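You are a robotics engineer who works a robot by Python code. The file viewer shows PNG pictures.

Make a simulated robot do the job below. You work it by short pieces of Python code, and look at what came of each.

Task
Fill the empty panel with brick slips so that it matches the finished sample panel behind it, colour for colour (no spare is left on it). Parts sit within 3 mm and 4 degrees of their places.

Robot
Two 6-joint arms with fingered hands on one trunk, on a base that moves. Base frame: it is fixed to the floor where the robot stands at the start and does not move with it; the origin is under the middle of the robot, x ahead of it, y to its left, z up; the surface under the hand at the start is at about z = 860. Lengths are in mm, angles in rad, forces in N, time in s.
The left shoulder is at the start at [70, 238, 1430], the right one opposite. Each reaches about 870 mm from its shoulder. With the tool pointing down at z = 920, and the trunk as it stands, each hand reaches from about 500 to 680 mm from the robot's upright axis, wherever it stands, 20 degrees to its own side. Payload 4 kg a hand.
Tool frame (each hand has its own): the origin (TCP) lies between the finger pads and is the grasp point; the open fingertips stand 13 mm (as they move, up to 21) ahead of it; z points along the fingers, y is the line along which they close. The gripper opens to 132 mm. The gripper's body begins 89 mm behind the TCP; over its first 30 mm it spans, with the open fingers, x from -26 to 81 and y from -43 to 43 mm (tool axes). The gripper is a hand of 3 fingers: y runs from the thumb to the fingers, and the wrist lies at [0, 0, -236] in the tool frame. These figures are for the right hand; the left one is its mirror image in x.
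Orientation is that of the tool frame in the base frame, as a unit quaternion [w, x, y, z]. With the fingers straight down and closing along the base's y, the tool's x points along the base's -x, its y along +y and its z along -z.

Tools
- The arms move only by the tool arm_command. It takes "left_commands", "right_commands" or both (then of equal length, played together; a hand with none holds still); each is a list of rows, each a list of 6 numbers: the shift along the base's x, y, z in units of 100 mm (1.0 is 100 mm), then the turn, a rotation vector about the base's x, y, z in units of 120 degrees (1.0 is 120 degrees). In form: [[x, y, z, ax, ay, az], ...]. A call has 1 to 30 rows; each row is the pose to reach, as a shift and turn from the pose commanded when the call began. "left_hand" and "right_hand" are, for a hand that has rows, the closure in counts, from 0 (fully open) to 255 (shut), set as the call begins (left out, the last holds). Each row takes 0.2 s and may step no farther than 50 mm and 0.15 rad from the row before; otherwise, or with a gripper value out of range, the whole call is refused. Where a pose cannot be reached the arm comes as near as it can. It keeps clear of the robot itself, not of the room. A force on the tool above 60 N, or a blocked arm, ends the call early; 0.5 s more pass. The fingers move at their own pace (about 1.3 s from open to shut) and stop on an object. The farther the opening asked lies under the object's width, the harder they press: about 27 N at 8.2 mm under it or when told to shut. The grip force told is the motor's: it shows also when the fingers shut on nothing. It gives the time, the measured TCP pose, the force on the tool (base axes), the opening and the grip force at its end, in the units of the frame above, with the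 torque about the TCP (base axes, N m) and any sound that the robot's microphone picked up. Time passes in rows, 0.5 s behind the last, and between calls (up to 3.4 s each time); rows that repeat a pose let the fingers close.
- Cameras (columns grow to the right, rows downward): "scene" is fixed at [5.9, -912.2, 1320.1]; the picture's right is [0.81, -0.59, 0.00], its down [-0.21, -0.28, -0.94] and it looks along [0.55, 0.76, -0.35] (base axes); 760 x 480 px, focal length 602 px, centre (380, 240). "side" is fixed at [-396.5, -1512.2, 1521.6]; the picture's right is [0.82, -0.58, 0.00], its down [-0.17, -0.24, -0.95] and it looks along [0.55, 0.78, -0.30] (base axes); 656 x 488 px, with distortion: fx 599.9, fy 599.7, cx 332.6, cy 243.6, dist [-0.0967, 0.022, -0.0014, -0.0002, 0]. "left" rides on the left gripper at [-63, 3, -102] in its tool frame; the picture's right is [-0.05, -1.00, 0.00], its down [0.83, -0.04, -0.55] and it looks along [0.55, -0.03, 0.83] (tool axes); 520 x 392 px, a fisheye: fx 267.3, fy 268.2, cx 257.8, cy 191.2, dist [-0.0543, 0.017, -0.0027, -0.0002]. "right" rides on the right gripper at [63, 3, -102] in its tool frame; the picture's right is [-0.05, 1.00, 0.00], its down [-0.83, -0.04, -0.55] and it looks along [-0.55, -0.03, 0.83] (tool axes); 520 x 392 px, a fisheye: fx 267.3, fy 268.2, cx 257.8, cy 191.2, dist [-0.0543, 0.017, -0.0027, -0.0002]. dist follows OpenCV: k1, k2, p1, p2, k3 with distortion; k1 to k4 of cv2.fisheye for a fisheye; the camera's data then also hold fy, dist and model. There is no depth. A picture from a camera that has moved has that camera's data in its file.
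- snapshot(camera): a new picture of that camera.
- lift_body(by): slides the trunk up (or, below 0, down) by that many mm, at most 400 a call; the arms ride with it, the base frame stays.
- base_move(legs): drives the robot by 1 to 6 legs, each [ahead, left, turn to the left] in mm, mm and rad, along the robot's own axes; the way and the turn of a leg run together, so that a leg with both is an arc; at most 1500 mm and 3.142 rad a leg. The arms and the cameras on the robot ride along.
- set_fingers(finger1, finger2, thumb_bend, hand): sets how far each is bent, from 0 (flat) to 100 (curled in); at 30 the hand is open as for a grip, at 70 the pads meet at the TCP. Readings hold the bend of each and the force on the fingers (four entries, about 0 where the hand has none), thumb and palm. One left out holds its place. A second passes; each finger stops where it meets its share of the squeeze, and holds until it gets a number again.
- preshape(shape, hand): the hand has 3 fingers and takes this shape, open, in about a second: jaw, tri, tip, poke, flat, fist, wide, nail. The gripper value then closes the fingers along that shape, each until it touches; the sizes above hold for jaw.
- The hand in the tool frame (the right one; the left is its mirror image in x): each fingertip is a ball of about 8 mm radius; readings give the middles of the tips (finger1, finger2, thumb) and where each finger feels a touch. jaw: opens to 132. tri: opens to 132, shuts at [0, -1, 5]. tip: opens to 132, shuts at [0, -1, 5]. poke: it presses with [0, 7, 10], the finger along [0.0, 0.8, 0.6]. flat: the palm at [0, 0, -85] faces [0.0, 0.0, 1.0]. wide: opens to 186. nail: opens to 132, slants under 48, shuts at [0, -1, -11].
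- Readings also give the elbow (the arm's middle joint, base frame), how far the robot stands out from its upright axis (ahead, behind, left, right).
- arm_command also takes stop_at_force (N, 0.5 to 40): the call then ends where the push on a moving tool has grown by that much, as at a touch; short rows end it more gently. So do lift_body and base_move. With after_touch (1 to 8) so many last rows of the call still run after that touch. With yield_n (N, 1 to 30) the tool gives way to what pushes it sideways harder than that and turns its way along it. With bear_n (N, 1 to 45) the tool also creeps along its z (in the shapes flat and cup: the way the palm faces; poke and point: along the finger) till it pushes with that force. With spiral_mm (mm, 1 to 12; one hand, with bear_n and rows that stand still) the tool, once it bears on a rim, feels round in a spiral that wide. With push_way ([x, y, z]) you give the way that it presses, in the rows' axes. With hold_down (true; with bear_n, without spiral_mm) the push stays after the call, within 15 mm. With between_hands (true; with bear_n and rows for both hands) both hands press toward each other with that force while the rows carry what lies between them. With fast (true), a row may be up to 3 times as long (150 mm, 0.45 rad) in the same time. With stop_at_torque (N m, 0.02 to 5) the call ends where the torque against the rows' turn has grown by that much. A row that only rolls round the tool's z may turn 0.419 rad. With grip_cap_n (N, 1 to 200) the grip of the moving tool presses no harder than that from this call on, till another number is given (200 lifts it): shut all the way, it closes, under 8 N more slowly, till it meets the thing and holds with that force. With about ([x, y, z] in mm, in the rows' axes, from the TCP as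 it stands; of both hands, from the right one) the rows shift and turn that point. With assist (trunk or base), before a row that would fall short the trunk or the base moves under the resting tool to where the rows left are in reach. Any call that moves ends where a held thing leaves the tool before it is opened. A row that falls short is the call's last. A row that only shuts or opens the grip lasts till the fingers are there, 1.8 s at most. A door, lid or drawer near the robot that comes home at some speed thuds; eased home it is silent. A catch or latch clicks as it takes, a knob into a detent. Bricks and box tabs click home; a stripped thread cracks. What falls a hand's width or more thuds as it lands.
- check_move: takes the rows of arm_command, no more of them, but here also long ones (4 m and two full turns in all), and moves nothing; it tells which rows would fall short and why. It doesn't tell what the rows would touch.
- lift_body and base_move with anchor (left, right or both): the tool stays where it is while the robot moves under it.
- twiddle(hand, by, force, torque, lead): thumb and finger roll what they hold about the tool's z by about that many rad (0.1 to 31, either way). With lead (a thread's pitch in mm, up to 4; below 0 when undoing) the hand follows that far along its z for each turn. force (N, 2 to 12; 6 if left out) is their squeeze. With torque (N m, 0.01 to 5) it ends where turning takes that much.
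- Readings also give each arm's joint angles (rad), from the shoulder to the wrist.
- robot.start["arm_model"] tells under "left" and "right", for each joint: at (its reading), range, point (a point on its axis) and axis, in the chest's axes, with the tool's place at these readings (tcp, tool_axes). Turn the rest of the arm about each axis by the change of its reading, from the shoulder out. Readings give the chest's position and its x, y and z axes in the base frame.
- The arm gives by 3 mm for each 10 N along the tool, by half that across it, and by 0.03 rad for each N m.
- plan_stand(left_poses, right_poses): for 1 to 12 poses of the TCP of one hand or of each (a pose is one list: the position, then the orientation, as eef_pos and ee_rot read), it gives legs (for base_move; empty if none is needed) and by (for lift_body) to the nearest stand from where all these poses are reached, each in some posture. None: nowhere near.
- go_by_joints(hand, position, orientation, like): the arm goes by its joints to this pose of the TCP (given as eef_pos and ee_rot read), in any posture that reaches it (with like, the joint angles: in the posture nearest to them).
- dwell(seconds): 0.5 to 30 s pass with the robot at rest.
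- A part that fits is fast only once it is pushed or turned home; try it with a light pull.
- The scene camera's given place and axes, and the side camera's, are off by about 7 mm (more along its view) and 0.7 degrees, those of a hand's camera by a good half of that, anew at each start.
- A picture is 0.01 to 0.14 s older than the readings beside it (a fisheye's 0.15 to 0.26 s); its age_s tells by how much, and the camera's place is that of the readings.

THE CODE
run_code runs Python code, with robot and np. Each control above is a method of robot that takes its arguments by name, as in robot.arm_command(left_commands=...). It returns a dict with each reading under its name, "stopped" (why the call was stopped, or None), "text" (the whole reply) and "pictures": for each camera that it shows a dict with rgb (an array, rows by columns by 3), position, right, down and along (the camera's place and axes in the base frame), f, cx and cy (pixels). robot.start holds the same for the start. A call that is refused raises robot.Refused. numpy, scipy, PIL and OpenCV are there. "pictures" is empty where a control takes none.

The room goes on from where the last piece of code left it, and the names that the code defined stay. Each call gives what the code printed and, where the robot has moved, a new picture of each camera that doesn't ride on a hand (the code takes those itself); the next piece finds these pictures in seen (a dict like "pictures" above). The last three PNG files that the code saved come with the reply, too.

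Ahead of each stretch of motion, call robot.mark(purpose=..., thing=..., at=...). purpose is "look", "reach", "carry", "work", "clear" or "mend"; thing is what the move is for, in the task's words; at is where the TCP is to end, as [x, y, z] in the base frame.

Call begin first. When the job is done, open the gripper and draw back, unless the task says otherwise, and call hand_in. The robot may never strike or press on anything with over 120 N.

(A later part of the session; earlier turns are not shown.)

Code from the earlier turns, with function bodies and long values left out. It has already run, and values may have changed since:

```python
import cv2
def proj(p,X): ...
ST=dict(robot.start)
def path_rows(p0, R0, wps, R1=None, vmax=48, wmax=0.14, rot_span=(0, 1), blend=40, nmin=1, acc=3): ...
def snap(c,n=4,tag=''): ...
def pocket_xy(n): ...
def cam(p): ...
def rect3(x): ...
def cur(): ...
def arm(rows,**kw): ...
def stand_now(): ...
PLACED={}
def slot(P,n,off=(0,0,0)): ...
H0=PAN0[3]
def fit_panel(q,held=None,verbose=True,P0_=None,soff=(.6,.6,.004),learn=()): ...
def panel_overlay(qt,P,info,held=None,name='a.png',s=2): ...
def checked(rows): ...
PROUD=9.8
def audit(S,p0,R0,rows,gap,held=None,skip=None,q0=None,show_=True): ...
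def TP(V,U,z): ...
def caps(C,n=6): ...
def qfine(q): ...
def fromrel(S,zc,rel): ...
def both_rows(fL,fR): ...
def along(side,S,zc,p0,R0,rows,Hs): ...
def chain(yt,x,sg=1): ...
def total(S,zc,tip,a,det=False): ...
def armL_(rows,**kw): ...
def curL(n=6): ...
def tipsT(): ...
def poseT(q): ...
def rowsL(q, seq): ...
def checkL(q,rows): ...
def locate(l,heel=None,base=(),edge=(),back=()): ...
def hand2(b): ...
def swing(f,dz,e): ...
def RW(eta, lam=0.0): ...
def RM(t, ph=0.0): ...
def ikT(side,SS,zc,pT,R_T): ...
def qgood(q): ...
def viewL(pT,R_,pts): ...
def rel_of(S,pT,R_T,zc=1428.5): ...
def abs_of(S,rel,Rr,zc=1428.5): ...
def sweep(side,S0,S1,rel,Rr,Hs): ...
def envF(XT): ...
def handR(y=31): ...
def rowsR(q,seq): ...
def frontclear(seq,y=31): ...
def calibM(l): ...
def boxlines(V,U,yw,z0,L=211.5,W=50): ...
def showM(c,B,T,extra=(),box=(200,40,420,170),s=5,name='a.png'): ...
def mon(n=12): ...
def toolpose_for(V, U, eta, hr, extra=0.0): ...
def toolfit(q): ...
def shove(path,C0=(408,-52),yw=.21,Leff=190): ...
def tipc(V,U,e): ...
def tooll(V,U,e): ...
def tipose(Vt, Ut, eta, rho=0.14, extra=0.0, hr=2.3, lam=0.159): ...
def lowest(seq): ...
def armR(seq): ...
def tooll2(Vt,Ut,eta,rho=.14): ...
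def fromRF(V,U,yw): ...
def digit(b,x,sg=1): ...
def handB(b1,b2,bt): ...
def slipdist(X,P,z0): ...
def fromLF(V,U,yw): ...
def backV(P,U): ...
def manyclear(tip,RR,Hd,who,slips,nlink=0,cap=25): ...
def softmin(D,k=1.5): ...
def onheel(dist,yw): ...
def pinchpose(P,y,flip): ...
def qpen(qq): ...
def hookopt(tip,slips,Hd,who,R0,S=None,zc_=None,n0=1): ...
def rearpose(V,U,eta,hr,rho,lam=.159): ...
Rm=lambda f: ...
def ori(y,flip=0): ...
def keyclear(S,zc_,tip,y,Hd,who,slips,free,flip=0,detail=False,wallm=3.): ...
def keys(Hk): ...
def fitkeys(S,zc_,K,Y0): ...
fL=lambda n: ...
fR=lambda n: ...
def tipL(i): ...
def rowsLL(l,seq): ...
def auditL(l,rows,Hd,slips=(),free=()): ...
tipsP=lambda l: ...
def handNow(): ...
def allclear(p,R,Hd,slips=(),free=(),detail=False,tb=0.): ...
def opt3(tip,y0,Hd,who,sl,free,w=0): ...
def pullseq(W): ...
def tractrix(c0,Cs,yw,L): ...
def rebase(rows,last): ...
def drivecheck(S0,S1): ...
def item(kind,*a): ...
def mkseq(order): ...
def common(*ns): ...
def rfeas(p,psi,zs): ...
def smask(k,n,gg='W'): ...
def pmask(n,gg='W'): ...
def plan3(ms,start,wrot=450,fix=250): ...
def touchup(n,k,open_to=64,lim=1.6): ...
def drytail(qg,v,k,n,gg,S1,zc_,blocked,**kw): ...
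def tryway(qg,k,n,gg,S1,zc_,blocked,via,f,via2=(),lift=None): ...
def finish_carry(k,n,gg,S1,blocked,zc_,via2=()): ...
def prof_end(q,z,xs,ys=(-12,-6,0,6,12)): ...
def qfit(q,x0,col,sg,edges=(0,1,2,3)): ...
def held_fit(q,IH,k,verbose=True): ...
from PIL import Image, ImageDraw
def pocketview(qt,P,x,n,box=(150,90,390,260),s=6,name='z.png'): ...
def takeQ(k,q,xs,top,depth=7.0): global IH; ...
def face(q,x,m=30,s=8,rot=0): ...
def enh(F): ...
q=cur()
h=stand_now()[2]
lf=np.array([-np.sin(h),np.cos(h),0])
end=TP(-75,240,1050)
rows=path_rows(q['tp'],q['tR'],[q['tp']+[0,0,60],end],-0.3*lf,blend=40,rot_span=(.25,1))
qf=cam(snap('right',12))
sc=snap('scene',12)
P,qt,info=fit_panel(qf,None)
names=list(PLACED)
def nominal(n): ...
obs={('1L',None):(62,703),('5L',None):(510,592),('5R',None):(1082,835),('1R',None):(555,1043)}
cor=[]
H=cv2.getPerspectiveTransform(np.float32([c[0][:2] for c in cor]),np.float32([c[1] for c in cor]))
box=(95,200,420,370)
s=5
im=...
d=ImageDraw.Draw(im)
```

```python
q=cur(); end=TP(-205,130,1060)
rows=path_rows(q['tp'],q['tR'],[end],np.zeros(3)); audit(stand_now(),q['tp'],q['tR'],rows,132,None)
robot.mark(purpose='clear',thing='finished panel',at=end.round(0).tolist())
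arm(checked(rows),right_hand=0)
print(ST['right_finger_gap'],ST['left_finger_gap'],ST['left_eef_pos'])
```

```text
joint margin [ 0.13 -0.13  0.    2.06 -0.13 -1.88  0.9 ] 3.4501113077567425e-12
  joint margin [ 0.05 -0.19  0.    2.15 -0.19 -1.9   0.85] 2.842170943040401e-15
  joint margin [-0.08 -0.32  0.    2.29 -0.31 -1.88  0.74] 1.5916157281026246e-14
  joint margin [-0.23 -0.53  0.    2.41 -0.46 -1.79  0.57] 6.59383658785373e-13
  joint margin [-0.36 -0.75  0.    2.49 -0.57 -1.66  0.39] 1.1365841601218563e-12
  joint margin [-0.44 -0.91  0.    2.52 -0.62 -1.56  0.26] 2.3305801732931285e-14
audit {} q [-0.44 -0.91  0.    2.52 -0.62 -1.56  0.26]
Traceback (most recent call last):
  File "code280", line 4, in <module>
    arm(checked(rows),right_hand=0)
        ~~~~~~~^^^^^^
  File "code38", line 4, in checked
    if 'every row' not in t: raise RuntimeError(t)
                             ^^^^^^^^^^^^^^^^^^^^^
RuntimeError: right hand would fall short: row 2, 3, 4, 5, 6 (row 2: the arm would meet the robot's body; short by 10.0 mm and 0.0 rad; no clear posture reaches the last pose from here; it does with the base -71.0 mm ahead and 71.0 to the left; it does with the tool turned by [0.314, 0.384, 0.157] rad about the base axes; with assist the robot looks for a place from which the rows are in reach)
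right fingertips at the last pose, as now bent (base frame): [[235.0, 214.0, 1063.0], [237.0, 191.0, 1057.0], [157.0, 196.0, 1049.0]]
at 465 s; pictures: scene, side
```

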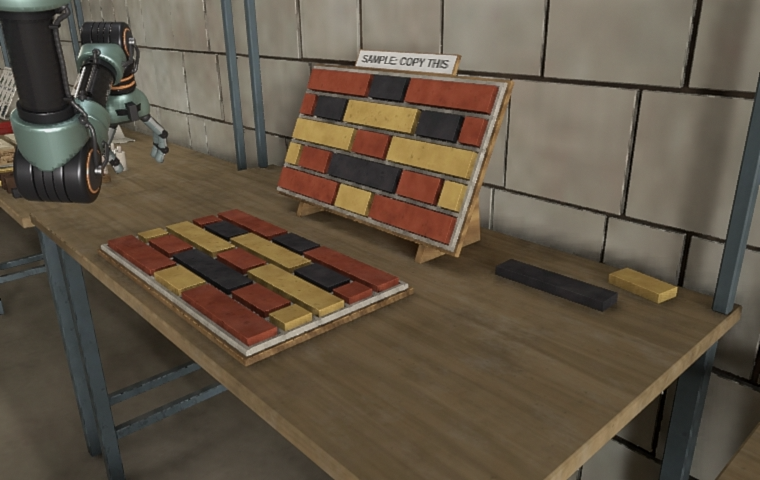

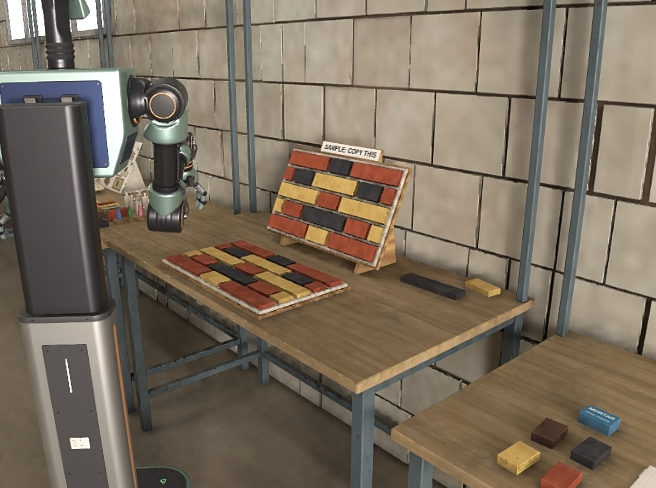

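```python
q=cur(); end=q['tp']+[0,0,65]
rows=path_rows(q['tp'],q['tR'],[end],-0.22*lf,nmin=4); audit(stand_now(),q['tp'],q['tR'],rows,132,None)
robot.mark(purpose='clear',thing='finished panel',at=end.round(0).tolist())
arm(checked(rows),right_hand=0)
print(ST['right_finger_gap'],ST['left_finger_gap'],ST['left_eef_pos'])
```

```text
joint margin [ 0.13 -0.14  0.    2.2  -0.13 -1.86  0.88] 1.5335217540268785e-11
  joint margin [ 0.12 -0.15  0.    2.24 -0.13 -1.83  0.87] 2.4419932742603124e-12
audit {} q [ 0.12 -0.15  0.    2.24 -0.13 -1.83  0.87]
right t 466.4 pos [ 313.   319.  1113.4] yaw 0.033 tilt [240.52 431.74] F [-0.4, 0.1, 0.6] T [0.0, -0.01, 0.02] gap 131.4 grip 0.0 q [0.124, -0.164, 0.0, 2.239, -0.152, -1.84, 0.857] stop None
131.4 103.4 [-174.9, 480.3, 1007.2]
at 466 s; pictures: scene, side
```

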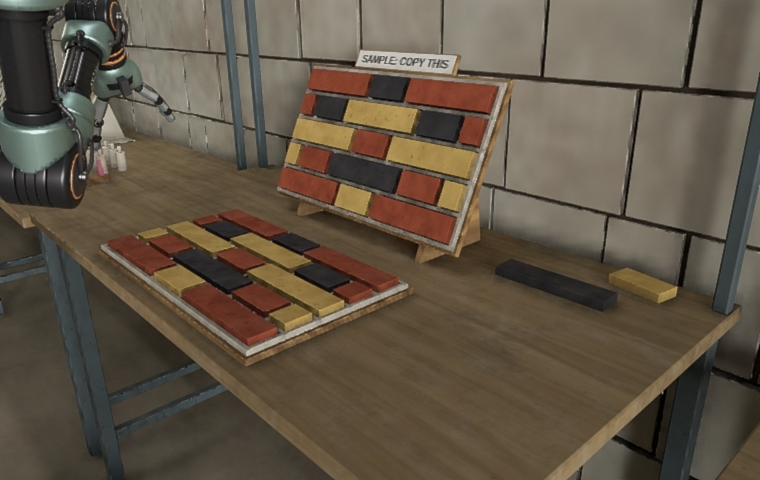

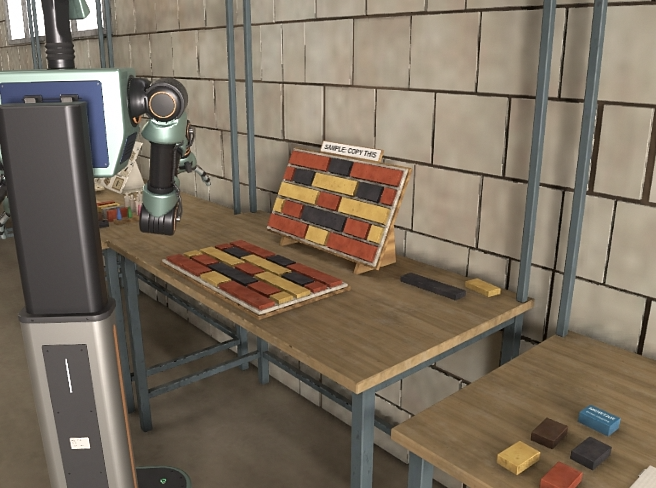

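Request:
hand_in()

```text
Handed in.
```

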